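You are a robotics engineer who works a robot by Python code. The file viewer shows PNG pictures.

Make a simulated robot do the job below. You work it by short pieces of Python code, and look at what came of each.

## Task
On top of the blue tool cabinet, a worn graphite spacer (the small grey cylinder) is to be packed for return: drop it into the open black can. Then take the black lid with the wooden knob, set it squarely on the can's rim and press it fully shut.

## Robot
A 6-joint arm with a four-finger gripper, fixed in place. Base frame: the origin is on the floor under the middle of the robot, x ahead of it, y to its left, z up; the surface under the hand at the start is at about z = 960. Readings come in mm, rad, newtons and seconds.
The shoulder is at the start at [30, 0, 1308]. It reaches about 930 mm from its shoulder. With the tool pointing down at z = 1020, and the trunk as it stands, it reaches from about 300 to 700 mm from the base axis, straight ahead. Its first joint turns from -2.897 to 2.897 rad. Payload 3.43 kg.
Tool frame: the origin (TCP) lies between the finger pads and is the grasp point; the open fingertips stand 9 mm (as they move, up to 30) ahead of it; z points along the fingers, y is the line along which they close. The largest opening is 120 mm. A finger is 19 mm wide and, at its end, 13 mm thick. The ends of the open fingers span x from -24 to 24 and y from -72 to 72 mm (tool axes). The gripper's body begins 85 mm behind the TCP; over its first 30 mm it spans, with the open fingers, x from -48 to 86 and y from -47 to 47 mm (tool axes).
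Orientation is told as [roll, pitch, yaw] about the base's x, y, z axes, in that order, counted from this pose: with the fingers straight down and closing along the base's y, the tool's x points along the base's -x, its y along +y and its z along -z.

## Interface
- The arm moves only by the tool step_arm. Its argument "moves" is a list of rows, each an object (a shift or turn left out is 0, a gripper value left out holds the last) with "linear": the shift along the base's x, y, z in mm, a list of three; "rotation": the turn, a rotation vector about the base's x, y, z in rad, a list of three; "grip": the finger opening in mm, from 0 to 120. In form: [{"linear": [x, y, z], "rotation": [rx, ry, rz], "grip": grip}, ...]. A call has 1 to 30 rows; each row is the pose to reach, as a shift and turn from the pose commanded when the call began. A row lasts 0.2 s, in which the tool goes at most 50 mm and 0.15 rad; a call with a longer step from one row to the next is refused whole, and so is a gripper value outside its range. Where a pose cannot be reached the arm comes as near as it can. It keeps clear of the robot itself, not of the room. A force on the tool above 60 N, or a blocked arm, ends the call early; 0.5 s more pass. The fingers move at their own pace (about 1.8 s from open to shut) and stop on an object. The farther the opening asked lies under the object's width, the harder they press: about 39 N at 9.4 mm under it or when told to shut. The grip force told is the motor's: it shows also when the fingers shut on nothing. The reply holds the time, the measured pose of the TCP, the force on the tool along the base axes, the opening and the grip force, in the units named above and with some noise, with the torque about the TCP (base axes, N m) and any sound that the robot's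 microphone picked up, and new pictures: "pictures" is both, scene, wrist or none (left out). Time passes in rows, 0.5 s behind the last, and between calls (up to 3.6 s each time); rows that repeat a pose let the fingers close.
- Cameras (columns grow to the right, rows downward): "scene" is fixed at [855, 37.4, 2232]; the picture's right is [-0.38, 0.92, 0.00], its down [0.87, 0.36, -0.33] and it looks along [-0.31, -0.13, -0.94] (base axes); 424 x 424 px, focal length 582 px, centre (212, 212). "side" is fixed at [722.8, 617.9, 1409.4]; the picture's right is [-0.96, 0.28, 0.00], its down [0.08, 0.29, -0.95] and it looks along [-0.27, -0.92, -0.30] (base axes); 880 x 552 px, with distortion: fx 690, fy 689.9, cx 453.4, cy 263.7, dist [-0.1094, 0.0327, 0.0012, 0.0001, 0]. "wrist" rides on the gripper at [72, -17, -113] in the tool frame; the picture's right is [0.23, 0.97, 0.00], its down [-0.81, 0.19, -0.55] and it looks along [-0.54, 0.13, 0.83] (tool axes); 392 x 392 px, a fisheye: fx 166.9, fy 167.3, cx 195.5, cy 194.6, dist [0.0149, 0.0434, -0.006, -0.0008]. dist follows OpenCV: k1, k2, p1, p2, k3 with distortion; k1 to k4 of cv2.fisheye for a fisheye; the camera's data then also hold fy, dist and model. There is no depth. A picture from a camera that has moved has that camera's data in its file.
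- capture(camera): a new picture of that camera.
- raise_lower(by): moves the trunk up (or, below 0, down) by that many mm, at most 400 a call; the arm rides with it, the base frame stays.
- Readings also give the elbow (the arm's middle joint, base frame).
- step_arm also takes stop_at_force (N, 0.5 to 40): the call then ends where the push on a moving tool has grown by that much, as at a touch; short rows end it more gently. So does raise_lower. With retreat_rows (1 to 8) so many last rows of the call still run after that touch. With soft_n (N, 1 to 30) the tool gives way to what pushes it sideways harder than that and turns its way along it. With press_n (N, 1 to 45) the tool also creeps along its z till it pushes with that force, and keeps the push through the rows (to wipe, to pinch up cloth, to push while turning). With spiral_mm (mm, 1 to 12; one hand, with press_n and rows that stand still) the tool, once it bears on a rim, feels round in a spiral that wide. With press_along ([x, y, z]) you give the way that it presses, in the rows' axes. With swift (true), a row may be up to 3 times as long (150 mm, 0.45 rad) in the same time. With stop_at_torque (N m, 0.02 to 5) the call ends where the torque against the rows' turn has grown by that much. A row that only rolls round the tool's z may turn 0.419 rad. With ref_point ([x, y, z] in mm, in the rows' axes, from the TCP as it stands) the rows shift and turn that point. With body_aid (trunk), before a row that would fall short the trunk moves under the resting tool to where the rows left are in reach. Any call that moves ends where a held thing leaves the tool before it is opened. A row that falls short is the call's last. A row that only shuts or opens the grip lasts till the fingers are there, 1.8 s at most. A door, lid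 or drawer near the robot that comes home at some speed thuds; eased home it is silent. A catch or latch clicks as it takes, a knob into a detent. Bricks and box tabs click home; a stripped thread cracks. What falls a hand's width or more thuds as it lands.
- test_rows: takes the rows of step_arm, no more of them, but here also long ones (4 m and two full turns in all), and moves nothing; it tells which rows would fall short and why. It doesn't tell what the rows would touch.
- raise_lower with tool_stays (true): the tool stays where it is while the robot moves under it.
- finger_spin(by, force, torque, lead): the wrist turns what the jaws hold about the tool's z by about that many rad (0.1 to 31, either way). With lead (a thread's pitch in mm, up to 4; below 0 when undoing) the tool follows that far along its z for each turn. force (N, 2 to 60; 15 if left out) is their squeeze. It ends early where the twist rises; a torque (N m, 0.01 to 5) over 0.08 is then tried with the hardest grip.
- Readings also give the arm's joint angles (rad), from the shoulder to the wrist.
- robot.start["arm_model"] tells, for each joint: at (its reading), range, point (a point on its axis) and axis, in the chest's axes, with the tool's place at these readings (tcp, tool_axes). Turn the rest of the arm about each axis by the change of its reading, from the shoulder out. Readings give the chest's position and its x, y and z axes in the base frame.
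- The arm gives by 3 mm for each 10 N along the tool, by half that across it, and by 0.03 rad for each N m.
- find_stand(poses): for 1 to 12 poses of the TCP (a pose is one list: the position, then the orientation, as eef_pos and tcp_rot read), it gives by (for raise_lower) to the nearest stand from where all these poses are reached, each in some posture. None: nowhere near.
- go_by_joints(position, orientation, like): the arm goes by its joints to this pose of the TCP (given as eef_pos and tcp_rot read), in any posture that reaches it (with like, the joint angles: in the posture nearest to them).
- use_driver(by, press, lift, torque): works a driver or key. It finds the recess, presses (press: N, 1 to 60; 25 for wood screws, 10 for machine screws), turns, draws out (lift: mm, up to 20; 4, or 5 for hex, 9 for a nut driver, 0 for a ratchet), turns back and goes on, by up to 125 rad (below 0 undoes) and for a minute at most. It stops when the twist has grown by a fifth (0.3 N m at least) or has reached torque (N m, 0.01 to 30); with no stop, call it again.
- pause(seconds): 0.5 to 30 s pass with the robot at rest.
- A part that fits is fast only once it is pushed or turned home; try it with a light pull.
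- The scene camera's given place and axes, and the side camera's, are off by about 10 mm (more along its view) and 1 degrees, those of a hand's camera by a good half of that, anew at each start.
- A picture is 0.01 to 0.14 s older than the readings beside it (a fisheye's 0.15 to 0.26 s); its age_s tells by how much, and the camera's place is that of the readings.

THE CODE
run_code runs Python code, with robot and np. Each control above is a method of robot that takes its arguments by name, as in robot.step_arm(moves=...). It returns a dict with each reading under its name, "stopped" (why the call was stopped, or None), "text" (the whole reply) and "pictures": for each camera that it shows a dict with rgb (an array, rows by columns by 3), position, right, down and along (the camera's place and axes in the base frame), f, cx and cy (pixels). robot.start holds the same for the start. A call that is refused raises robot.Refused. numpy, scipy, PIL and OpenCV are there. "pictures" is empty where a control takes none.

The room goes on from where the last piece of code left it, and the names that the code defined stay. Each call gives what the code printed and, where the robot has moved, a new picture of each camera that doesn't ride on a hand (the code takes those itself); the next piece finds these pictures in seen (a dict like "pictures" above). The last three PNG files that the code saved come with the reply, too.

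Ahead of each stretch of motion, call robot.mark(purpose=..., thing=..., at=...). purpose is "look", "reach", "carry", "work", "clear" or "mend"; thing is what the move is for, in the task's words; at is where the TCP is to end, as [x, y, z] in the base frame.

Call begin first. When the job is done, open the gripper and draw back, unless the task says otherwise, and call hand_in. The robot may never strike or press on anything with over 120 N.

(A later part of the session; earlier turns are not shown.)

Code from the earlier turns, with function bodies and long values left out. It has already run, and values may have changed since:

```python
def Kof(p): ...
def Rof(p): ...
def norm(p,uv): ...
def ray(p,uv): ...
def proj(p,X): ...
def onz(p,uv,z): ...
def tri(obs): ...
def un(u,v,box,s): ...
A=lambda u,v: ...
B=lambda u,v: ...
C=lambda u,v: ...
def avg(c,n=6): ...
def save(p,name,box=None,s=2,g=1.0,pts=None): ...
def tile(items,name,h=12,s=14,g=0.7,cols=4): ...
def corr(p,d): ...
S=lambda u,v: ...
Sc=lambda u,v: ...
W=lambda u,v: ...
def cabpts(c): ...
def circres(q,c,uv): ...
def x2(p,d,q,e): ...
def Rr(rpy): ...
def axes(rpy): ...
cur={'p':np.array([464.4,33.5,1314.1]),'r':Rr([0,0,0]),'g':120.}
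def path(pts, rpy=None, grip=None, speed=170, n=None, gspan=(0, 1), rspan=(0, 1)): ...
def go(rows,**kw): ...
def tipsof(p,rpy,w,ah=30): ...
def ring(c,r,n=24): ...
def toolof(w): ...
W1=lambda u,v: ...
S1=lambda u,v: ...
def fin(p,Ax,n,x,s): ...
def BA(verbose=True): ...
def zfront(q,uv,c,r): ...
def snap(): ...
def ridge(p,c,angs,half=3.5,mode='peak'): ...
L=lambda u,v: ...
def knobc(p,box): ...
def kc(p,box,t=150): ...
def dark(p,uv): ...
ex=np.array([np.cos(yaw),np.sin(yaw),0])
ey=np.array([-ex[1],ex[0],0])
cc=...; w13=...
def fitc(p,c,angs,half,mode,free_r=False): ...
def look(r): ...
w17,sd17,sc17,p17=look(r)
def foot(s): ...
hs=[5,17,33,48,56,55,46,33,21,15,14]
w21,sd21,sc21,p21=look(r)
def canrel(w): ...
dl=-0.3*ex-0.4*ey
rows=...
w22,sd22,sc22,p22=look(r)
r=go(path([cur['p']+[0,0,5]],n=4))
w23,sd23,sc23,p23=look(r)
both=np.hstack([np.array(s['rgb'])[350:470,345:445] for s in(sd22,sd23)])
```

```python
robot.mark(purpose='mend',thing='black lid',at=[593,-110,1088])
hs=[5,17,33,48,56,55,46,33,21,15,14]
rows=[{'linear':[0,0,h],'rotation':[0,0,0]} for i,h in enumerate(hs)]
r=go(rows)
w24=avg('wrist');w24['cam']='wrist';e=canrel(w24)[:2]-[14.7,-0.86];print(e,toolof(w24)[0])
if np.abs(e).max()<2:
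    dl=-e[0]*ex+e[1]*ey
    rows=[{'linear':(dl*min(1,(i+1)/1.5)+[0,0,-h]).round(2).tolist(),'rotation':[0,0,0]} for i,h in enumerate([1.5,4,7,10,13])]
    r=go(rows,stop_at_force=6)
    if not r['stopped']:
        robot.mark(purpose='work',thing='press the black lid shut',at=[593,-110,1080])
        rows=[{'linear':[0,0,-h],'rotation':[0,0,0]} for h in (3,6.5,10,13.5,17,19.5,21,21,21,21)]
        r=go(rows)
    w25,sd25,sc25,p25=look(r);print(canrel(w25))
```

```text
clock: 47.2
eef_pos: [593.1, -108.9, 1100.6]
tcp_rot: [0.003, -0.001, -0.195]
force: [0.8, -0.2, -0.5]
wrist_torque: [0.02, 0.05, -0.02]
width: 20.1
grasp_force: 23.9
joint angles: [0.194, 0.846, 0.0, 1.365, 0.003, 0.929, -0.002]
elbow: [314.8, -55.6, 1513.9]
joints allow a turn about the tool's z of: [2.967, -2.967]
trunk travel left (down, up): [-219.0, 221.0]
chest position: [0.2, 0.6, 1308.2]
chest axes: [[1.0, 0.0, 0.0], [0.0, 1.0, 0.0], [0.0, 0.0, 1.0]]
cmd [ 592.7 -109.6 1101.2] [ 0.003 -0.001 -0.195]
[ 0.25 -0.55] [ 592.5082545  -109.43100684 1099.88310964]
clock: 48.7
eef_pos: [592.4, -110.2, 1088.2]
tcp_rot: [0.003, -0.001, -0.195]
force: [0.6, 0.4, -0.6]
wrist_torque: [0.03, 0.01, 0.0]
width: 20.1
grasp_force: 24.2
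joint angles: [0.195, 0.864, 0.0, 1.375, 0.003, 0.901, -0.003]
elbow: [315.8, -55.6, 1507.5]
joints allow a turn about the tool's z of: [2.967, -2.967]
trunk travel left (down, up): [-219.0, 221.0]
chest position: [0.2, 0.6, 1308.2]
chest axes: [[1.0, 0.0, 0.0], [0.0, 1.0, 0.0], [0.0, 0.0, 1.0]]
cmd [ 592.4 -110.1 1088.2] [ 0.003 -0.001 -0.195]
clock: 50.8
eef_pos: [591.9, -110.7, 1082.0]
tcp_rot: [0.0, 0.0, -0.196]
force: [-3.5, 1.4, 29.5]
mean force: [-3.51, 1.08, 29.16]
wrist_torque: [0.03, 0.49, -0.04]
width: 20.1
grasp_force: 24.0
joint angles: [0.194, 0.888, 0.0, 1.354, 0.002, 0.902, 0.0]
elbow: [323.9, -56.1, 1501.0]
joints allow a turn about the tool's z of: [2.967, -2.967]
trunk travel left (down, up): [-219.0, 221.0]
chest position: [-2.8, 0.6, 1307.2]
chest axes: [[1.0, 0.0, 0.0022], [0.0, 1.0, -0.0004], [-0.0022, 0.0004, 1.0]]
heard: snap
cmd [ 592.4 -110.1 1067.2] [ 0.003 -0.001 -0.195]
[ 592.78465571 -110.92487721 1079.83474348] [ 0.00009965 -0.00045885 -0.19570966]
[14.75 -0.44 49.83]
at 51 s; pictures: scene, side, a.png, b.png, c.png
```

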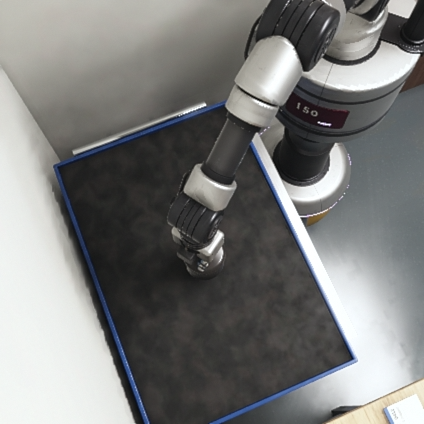

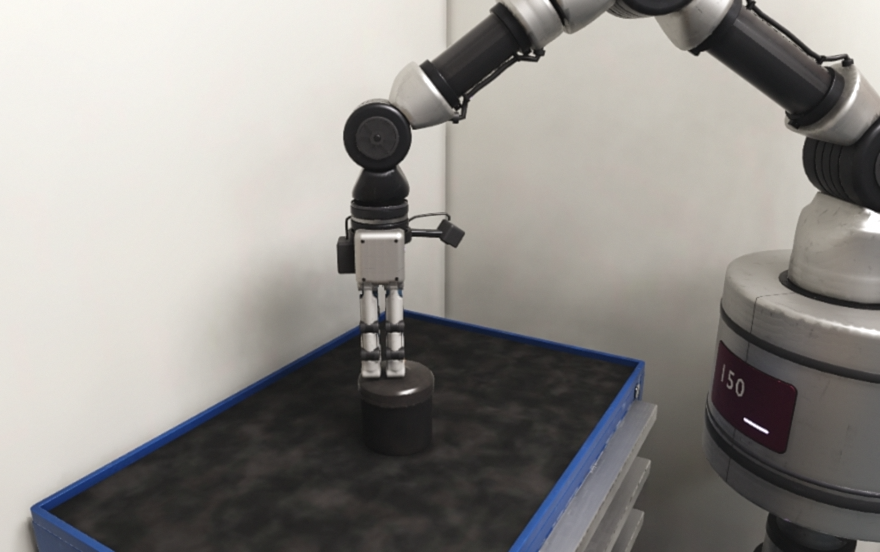

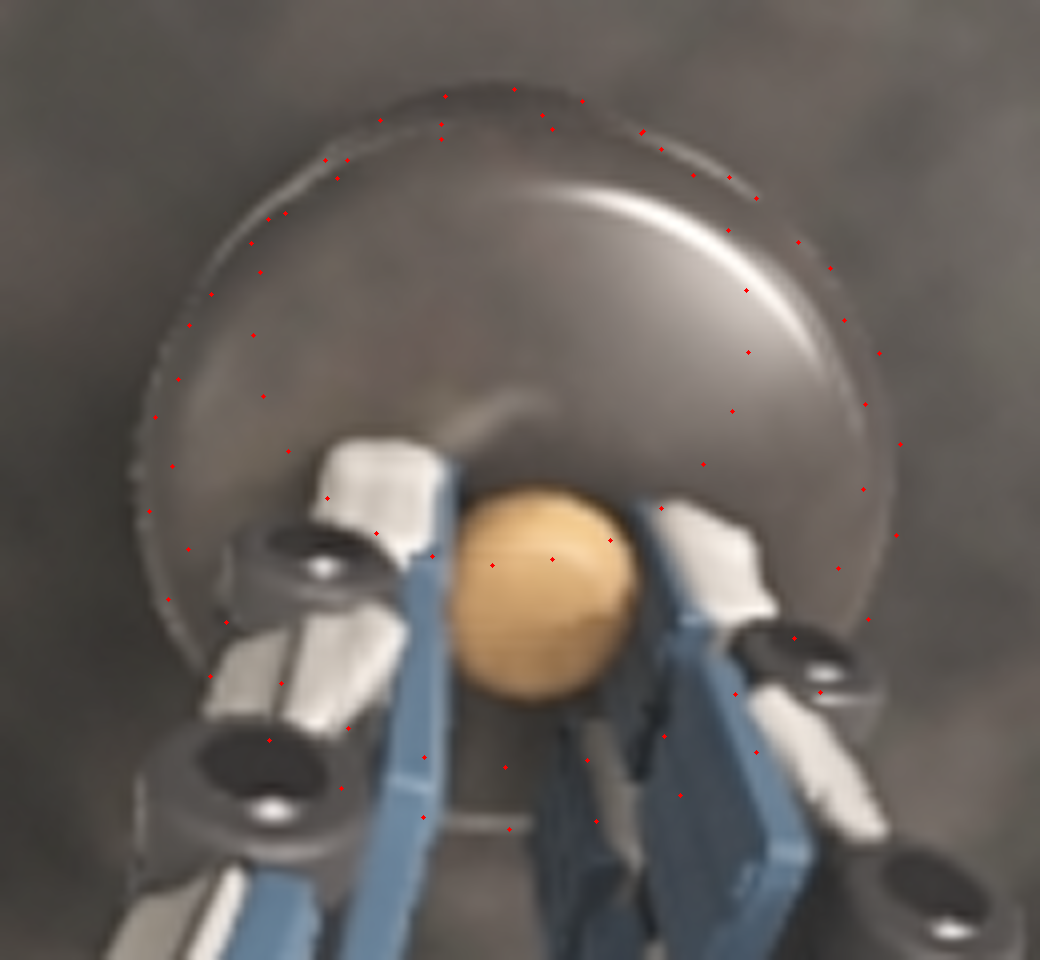

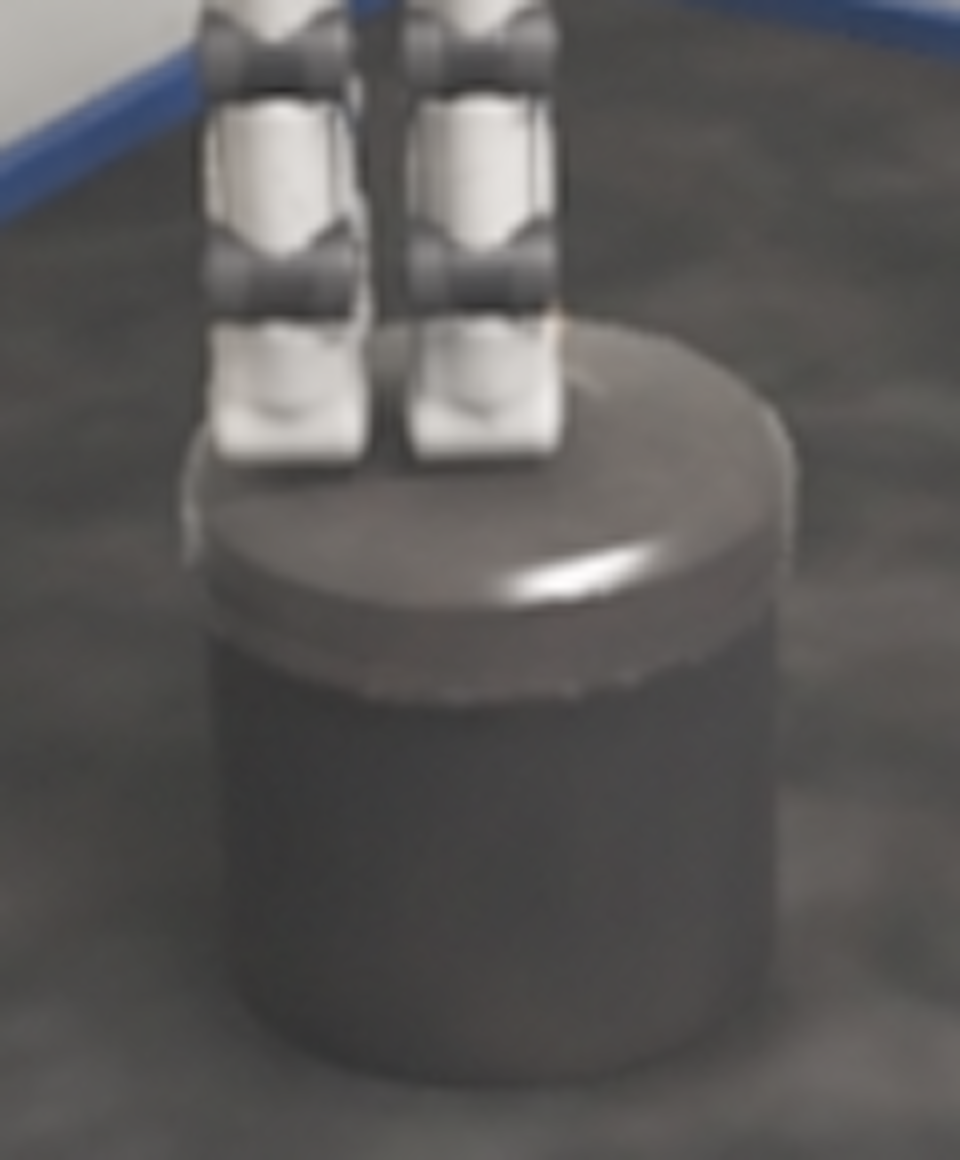

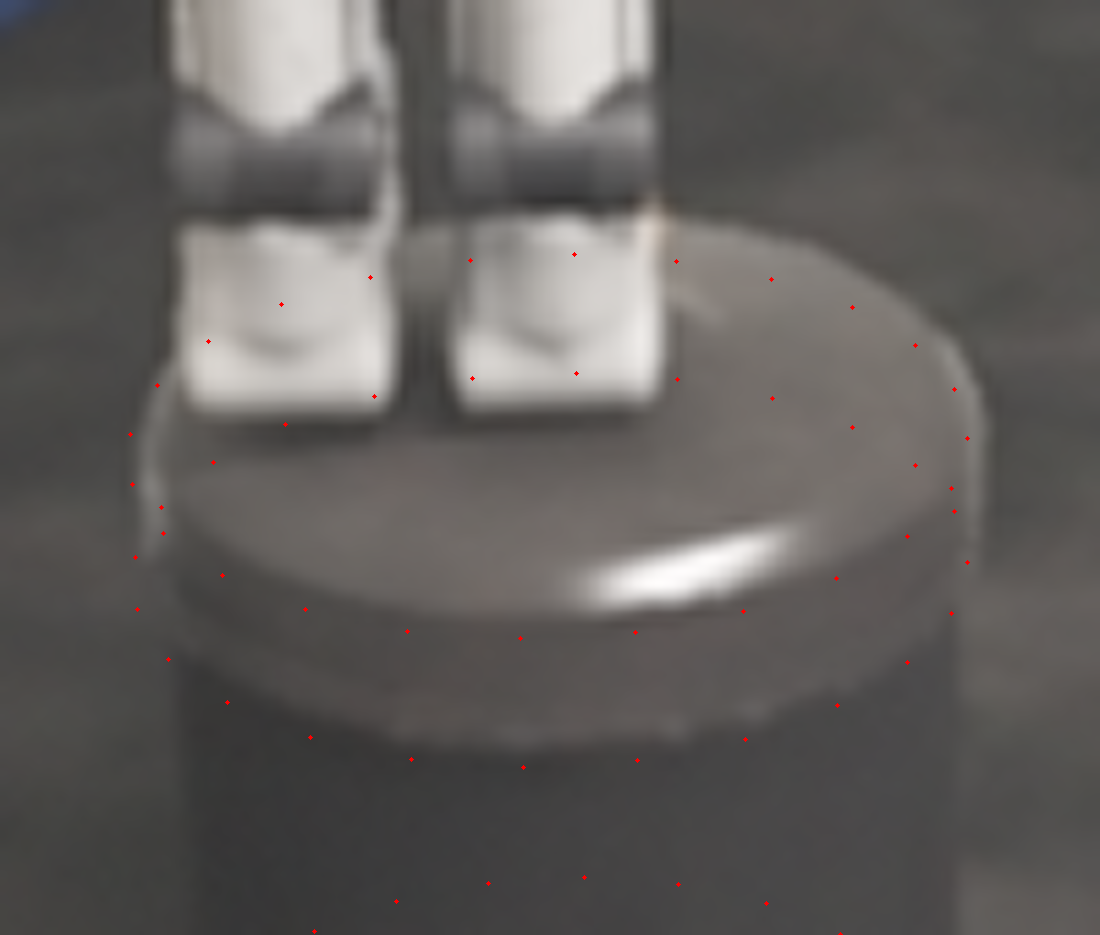

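```python
rows=[{'linear':[-0.08*h,0.02*h,-h],'rotation':[0,0,0]} for h in (2.5,5,7,8,8,8,8)]
r=go(rows)
w26,sd26,sc26,p26=look(r);print(canrel(w26))
```

```text
clock: 52.3
eef_pos: [592.0, -110.8, 1081.9]
tcp_rot: [0.0, 0.0, -0.196]
force: [-3.1, 2.4, 43.3]
mean force: [-2.96, 1.72, 42.34]
wrist_torque: [0.09, 0.73, 0.0]
width: 20.1
grasp_force: 23.5
joint angles: [0.195, 0.892, 0.0, 1.349, 0.002, 0.906, -0.002]
elbow: [325.1, -59.5, 1499.5]
joints allow a turn about the tool's z of: [2.967, -2.967]
trunk travel left (down, up): [-219.0, 221.0]
chest position: [-4.2, 0.2, 1308.1]
chest axes: [[1.0, 0.0, 0.003], [0.0, 1.0, -0.0007], [-0.003, 0.0007, 1.0]]
cmd [ 591.7 -109.9 1059.2] [ 0.003 -0.001 -0.195]
[ 592.88399592 -110.97765167 1079.73543651] [ 0.00064976 -0.00033833 -0.19593507]
[14.58 -0.78 49.73]
at 52 s; pictures: scene, side, a.png, b.png, c.png
```

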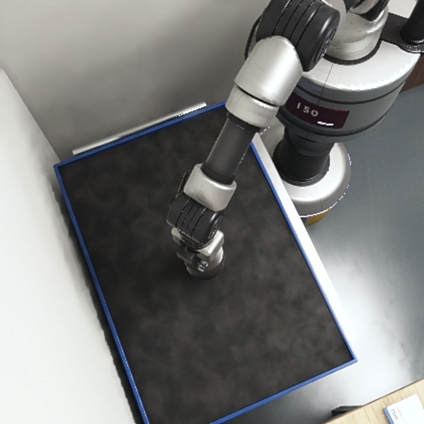

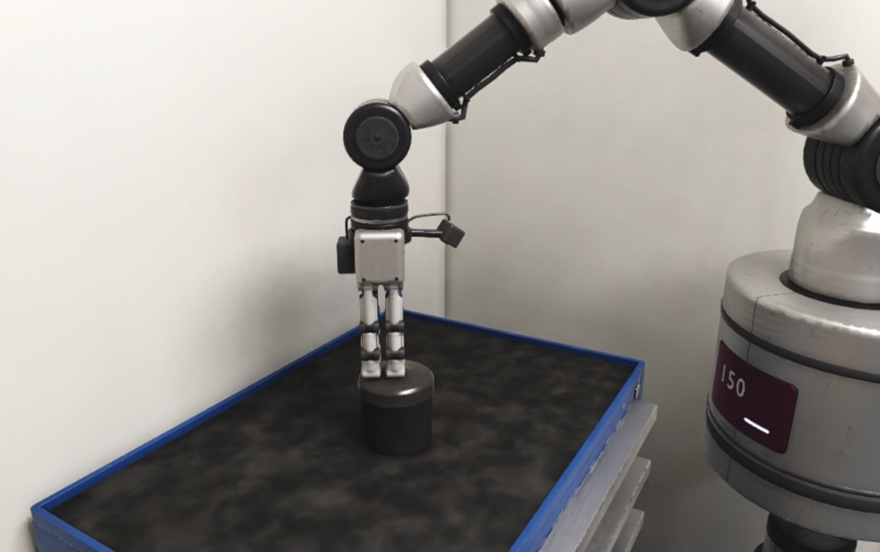

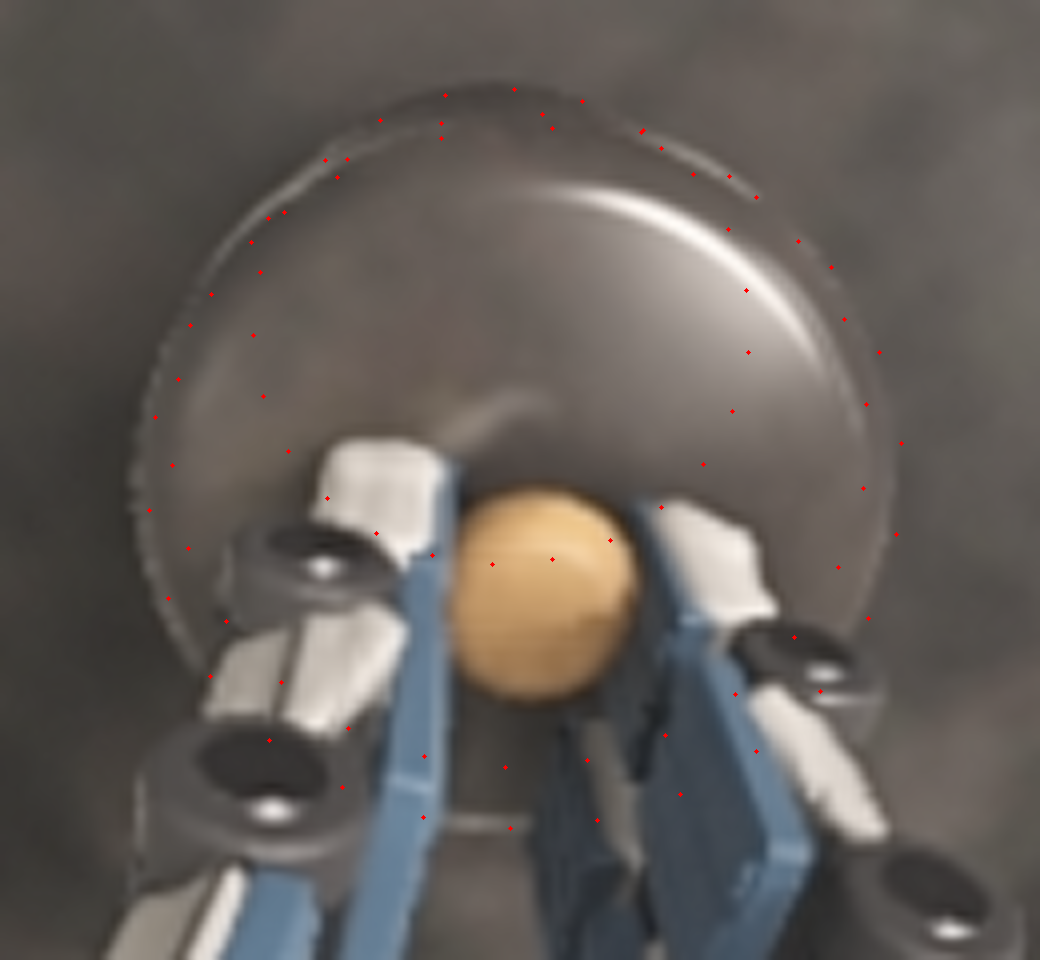

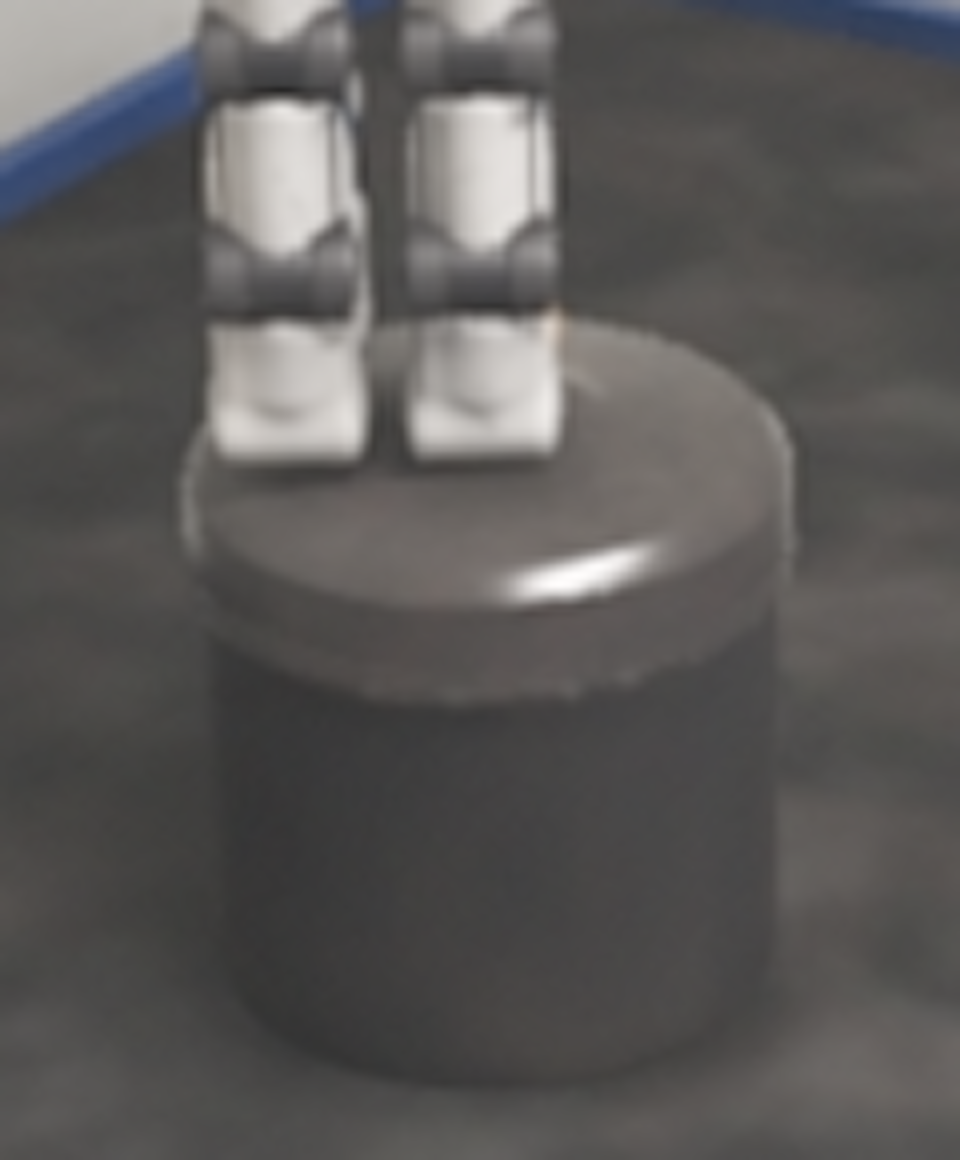

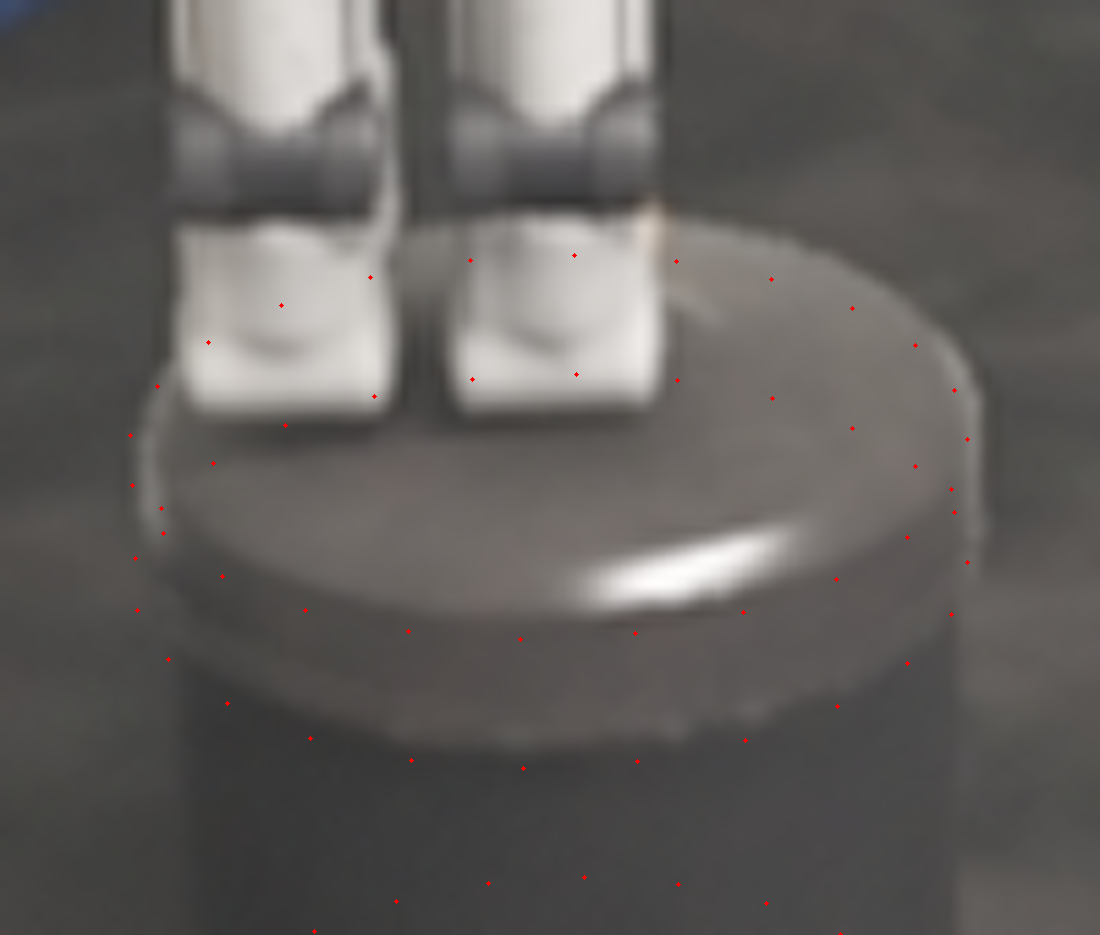

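```python
robot.mark(purpose='work',thing='check the black lid with a light pull',at=[593,-110,1085])
r=go(path([[592.4,-110.1,1079.5]],n=6))
if 'pop' not in r['text']:
    r=go(path([[592.4,-110.1,1085.5]],n=5))
w27,sd27,sc27,p27=look(r);print(canrel(w27),foot(sd26),foot(sd27))
both=np.hstack([np.array(s['rgb'])[350:470,345:445] for s in(sd26,sd27)])
save(both,'c.png',None,7,.6)
```

```text
clock: 53.8
eef_pos: [591.9, -110.7, 1082.0]
tcp_rot: [0.0, -0.001, -0.196]
force: [0.9, -0.3, 3.6]
wrist_torque: [0.01, 0.04, -0.03]
width: 20.1
grasp_force: 23.8
joint angles: [0.194, 0.88, 0.0, 1.368, 0.002, 0.894, 0.0]
elbow: [322.4, -58.4, 1504.6]
joints allow a turn about the tool's z of: [2.967, -2.967]
trunk travel left (down, up): [-219.0, 221.0]
chest position: [0.2, 0.3, 1306.9]
chest axes: [[1.0, 0.0, 0.0003], [0.0, 1.0, -0.0001], [-0.0003, 0.0001, 1.0]]
cmd [ 592.4 -110.1 1079.5] [ 0.003 -0.001 -0.195]
clock: 55.0
eef_pos: [593.1, -109.8, 1084.8]
tcp_rot: [0.002, -0.001, -0.196]
force: [-0.4, 0.7, -1.1]
wrist_torque: [0.02, 0.0, -0.01]
width: 20.1
grasp_force: 23.6
joint angles: [0.195, 0.869, 0.0, 1.374, 0.003, 0.897, -0.002]
elbow: [316.4, -56.2, 1505.8]
joints allow a turn about the tool's z of: [2.967, -2.967]
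trunk travel left (down, up): [-219.0, 221.0]
chest position: [0.6, 0.2, 1307.0]
chest axes: [[1.0, 0.0, 0.0], [0.0, 1.0, 0.0], [0.0, 0.0, 1.0]]
heard: pop
cmd [ 592.4 -110.1 1085.5] [ 0.003 -0.001 -0.195]
[ 592.37656274 -109.74866025 1085.26696363] [ 0.00301293 -0.00159839 -0.19601883]
[14.46 -0.5  55.24] 454.65 454.65
at 55 s; pictures: scene, side, a.png, b.png, c.png
```

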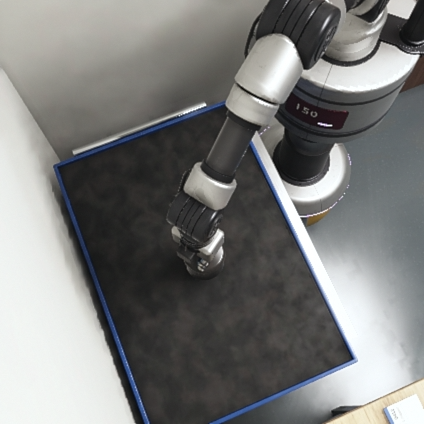

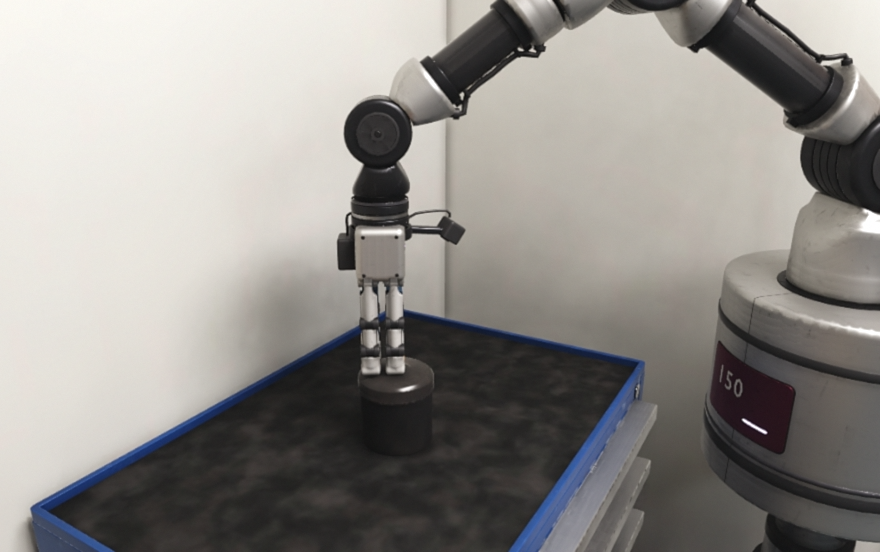

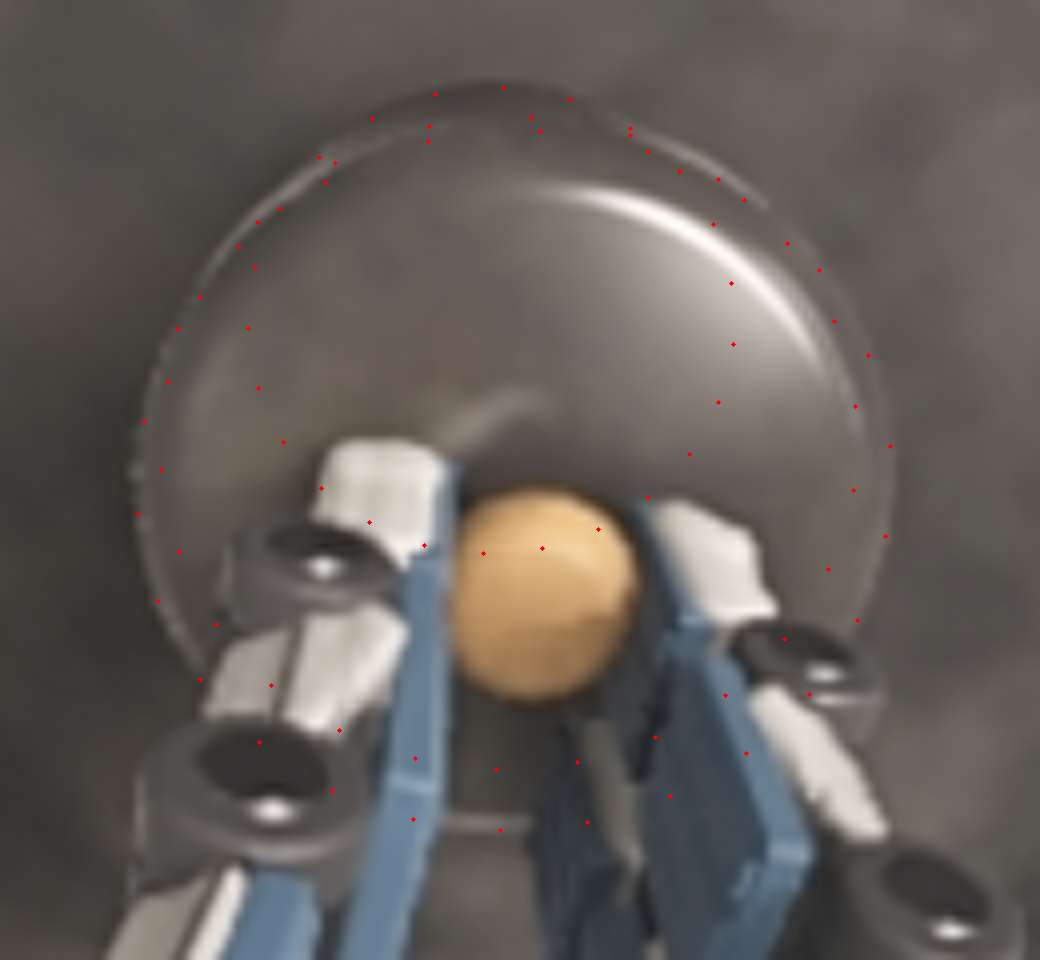

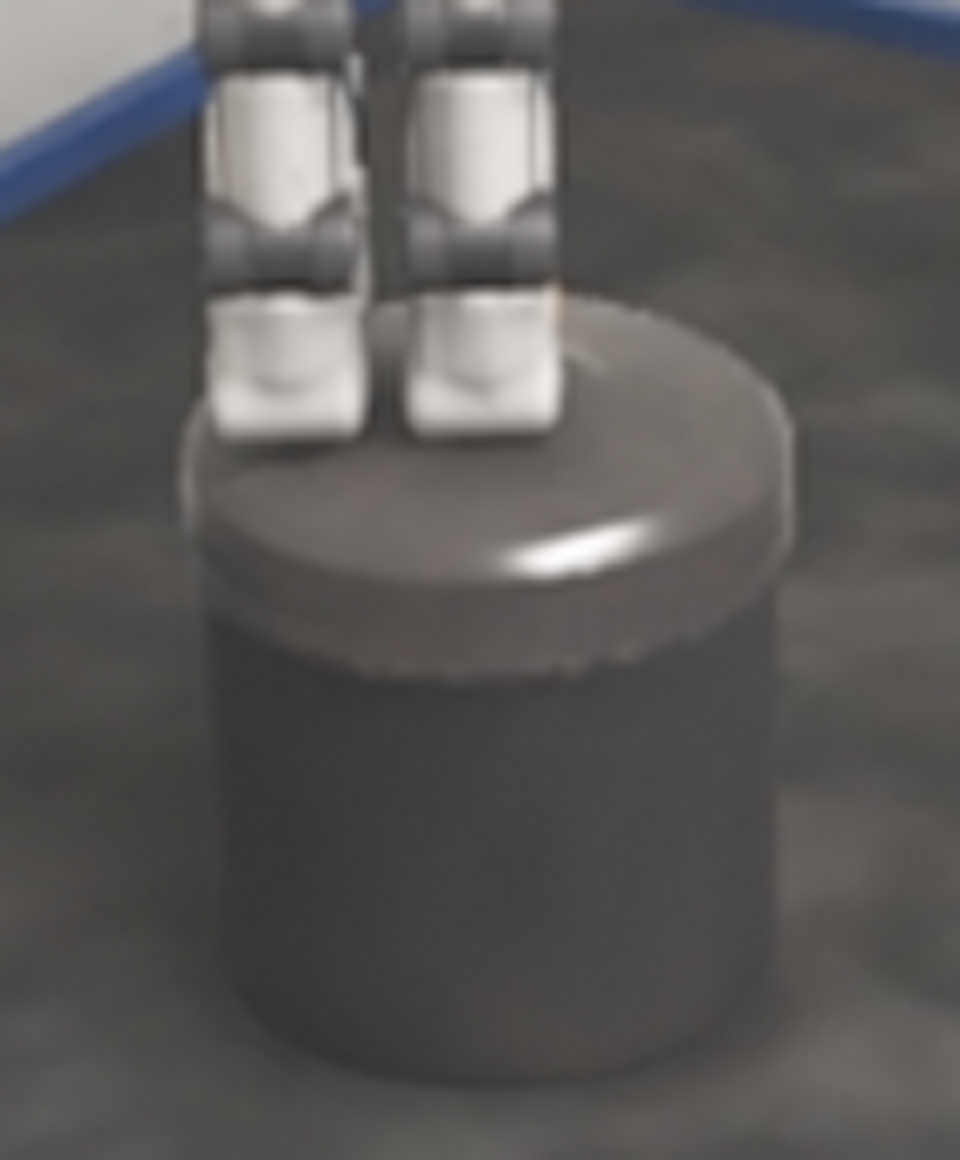

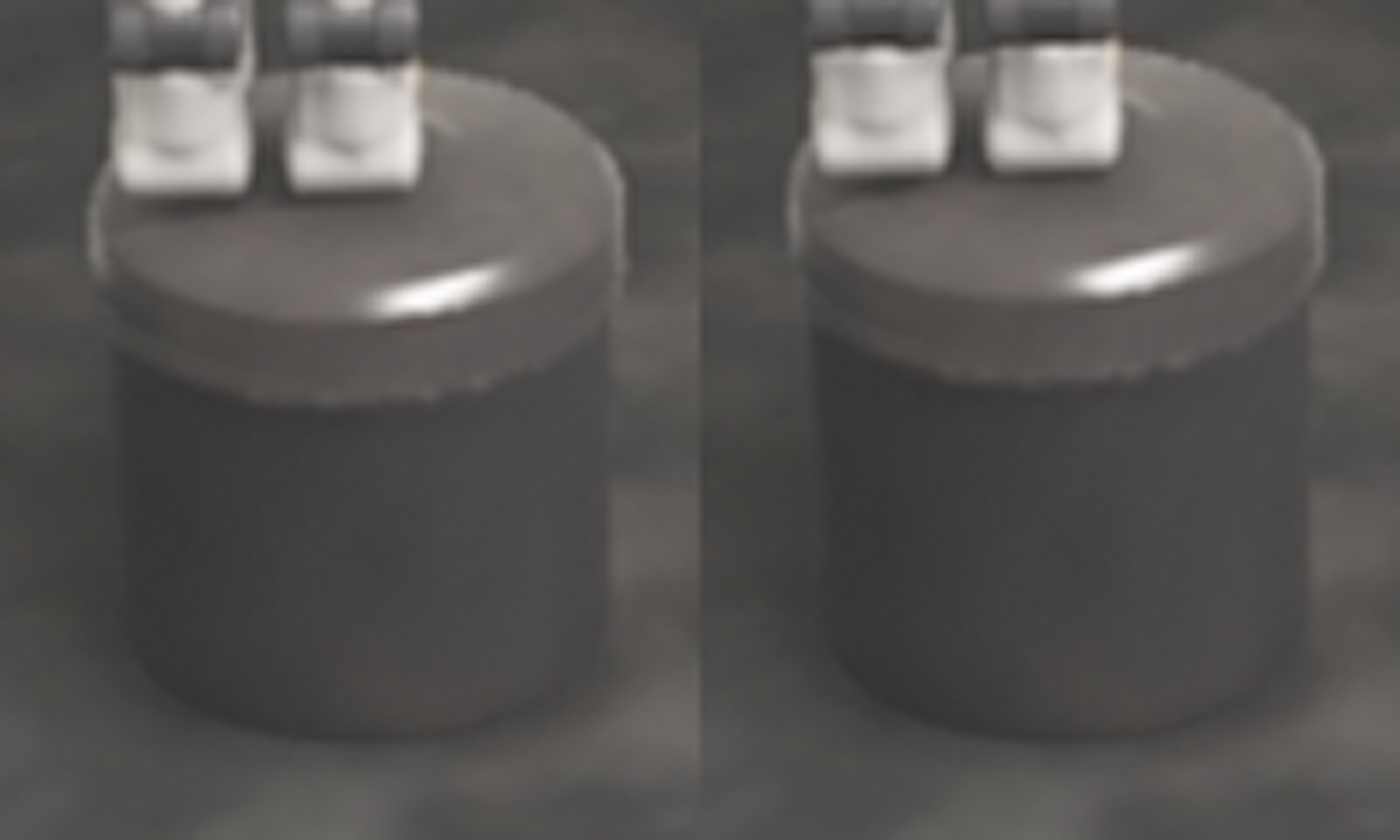

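```python
robot.mark(purpose='mend',thing='black lid',at=[593,-110,1080])
hs=[5,17,34,50,58,57,48,35,23,16,15]
rows=[{'linear':[0,0,h],'rotation':[0,0,0]} for i,h in enumerate(hs)]
r=go(rows)
w28=avg('wrist');w28['cam']='wrist';e=canrel(w28)[:2]-[14.8,-1.0];print(e,toolof(w28)[0])
if np.abs(e).max()<2:
    dl=-e[0]*ex+e[1]*ey
    rows=[{'linear':(dl*min(1,(i+1)/1.5)+[0,0,-h]).round(2).tolist(),'rotation':[0,0,0]} for i,h in enumerate([1.5,4,7.5,11,14.5,17.5,19.3,20])]
    r=go(rows,stop_at_force=8)
    w29,sd29,sc29,p29=look(r);print(canrel(w29))
```

```text
clock: 57.4
eef_pos: [592.6, -109.3, 1099.4]
tcp_rot: [0.002, -0.001, -0.196]
force: [-0.7, 0.6, -0.4]
wrist_torque: [-0.02, 0.02, 0.01]
width: 20.1
grasp_force: 23.6
joint angles: [0.194, 0.846, 0.0, 1.368, 0.003, 0.925, -0.002]
elbow: [316.1, -56.8, 1514.0]
joints allow a turn about the tool's z of: [2.967, -2.967]
trunk travel left (down, up): [-219.0, 221.0]
chest position: [0.6, 0.2, 1307.1]
chest axes: [[1.0, 0.0, 0.0], [0.0, 1.0, 0.0], [0.0, 0.0, 1.0]]
cmd [ 592.4 -110.1 1100.5] [ 0.003 -0.001 -0.195]
[-0.72 -0.01] [ 592.40651371 -109.37170917 1099.58098239]
clock: 59.3
eef_pos: [593.1, -111.1, 1082.0]
tcp_rot: [0.001, -0.001, -0.196]
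force: [-0.7, 0.8, 3.8]
wrist_torque: [-0.01, 0.05, -0.05]
width: 20.1
grasp_force: 23.8
joint angles: [0.195, 0.878, 0.0, 1.367, 0.003, 0.897, -0.002]
elbow: [316.5, -56.1, 1503.7]
joints allow a turn about the tool's z of: [2.967, -2.967]
trunk travel left (down, up): [-219.0, 221.0]
chest position: [0.3, 0.3, 1307.1]
chest axes: [[1.0, 0.0, 0.0003], [0.0, 1.0, -0.0001], [-0.0003, 0.0001, 1.0]]
cmd [ 593.1 -110.2 1080.5] [ 0.003 -0.001 -0.195]
[ 593.2796043  -110.60777957 1081.66017161] [-0.00030967 -0.0022935  -0.19566746]
[14.91 -0.53 51.63]
at 59 s; pictures: scene, side, a.png, b.png, c.png
```

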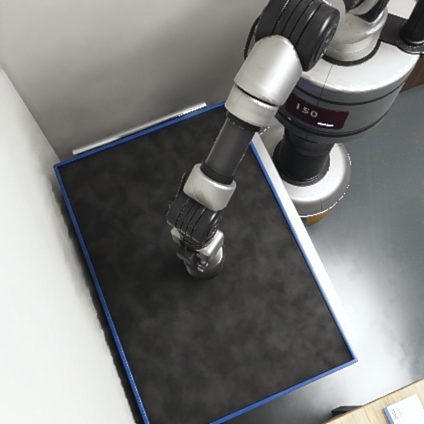

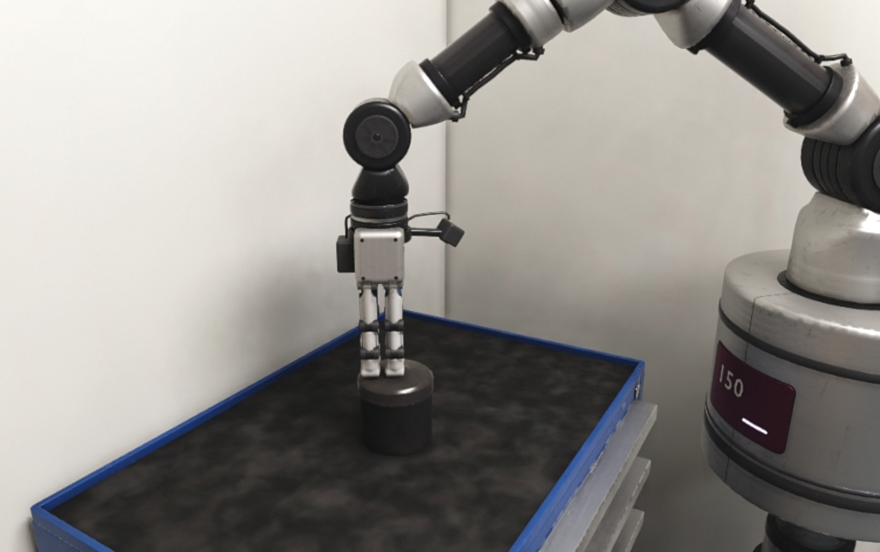

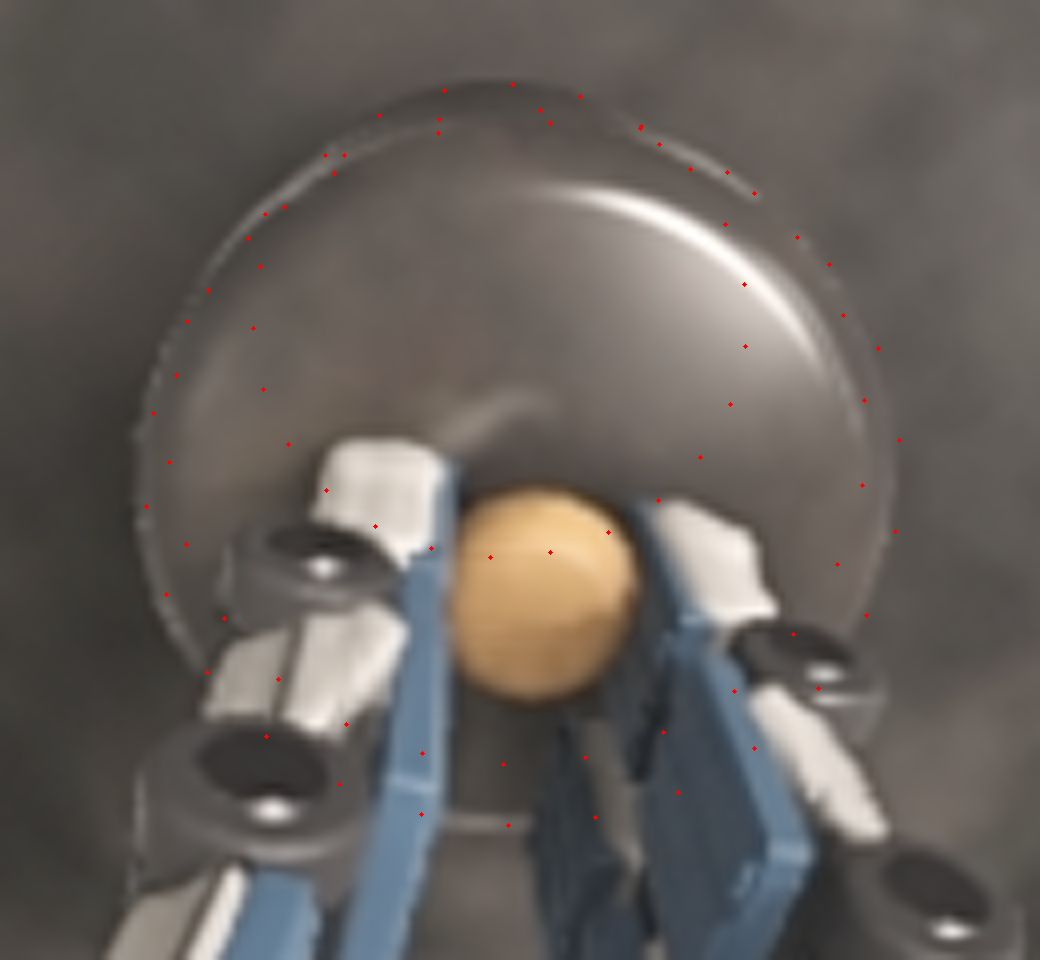

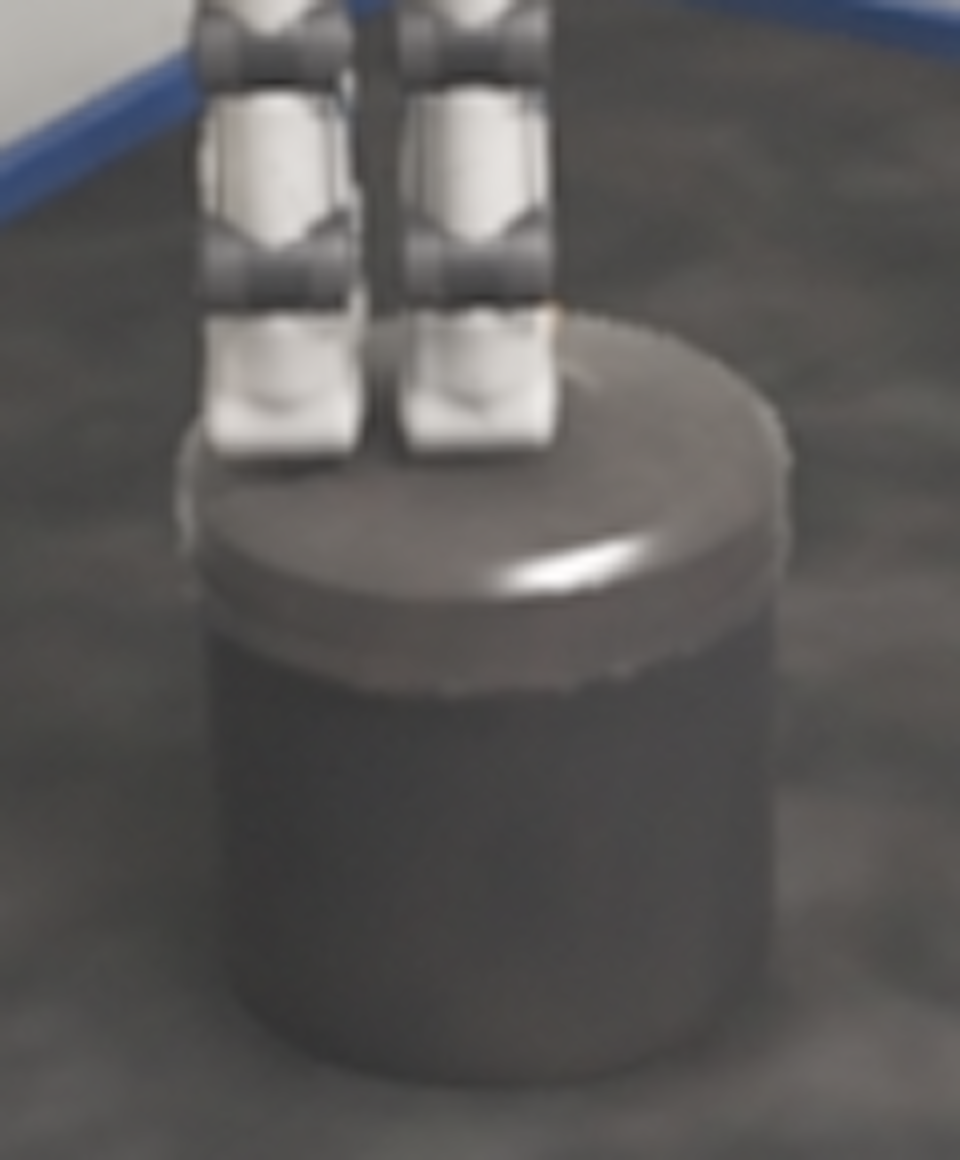

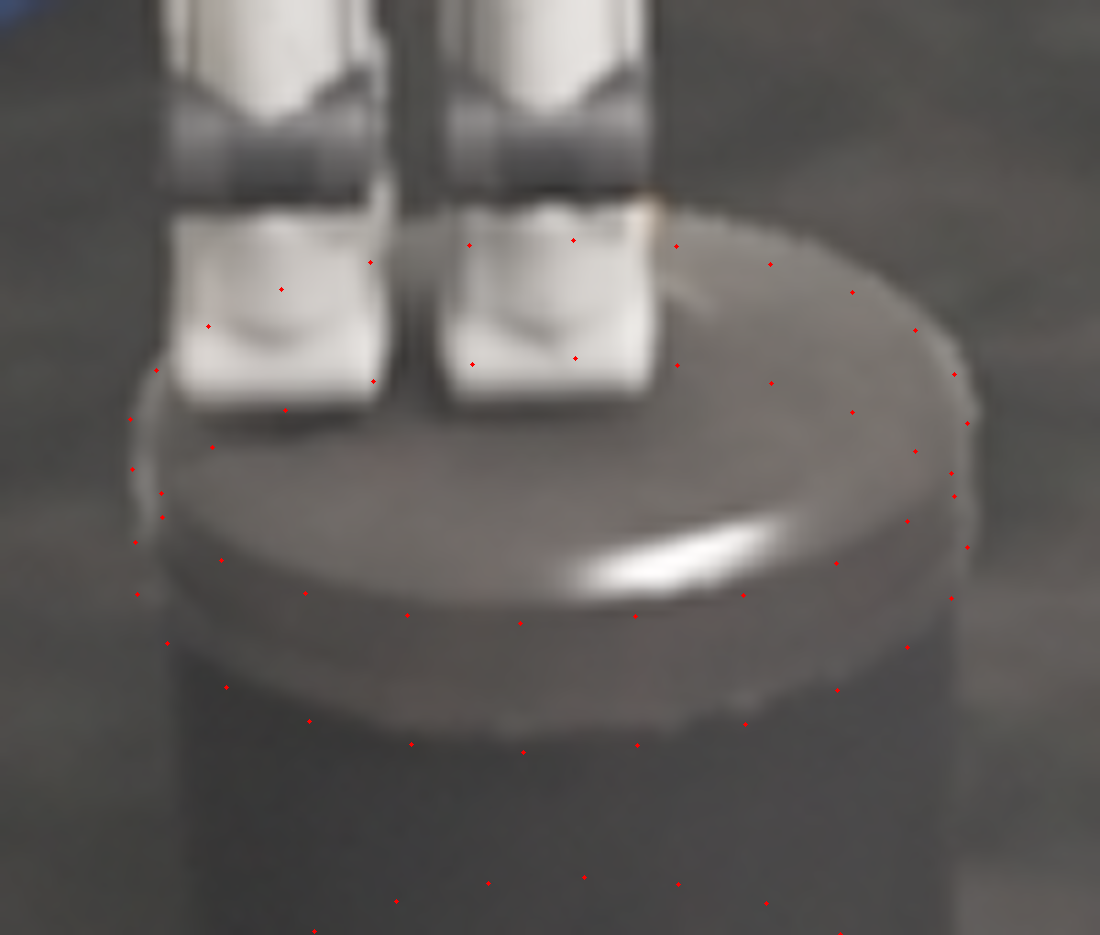

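```python
robot.mark(purpose='work',thing='press the black lid shut',at=[593,-110,1080])
rows=[{'linear':[-0.4,0.1,-h],'rotation':[0,0,0]} for h in (2,5,8,10,10.5,10.5,8,5,2.8,1.8)]
r=go(rows)
w30,sd30,sc30,p30=look(r);print(canrel(w30))
```

```text
clock: 61.4
eef_pos: [592.8, -110.8, 1081.9]
tcp_rot: [-0.001, -0.001, -0.194]
force: [-0.6, -1.7, 5.9]
wrist_torque: [-0.06, 0.13, 0.01]
width: 20.1
grasp_force: 23.9
joint angles: [0.194, 0.88, 0.0, 1.367, 0.0, 0.895, 0.002]
elbow: [316.5, -56.1, 1503.7]
joints allow a turn about the tool's z of: [2.967, -2.967]
trunk travel left (down, up): [-219.0, 221.0]
chest position: [0.2, -0.0, 1306.9]
chest axes: [[1.0, 0.0, 0.0003], [0.0, 1.0, 0.0001], [-0.0003, -0.0001, 1.0]]
heard: snap
cmd [ 592.7 -110.2 1078.7] [ 0.003 -0.001 -0.195]
[ 592.78528255 -110.08001132 1080.36225911] [-0.00120824 -0.00253267 -0.1952213 ]
[14.59 -0.46 50.33]
at 61 s; pictures: scene, side, a.png, b.png, c.png
```

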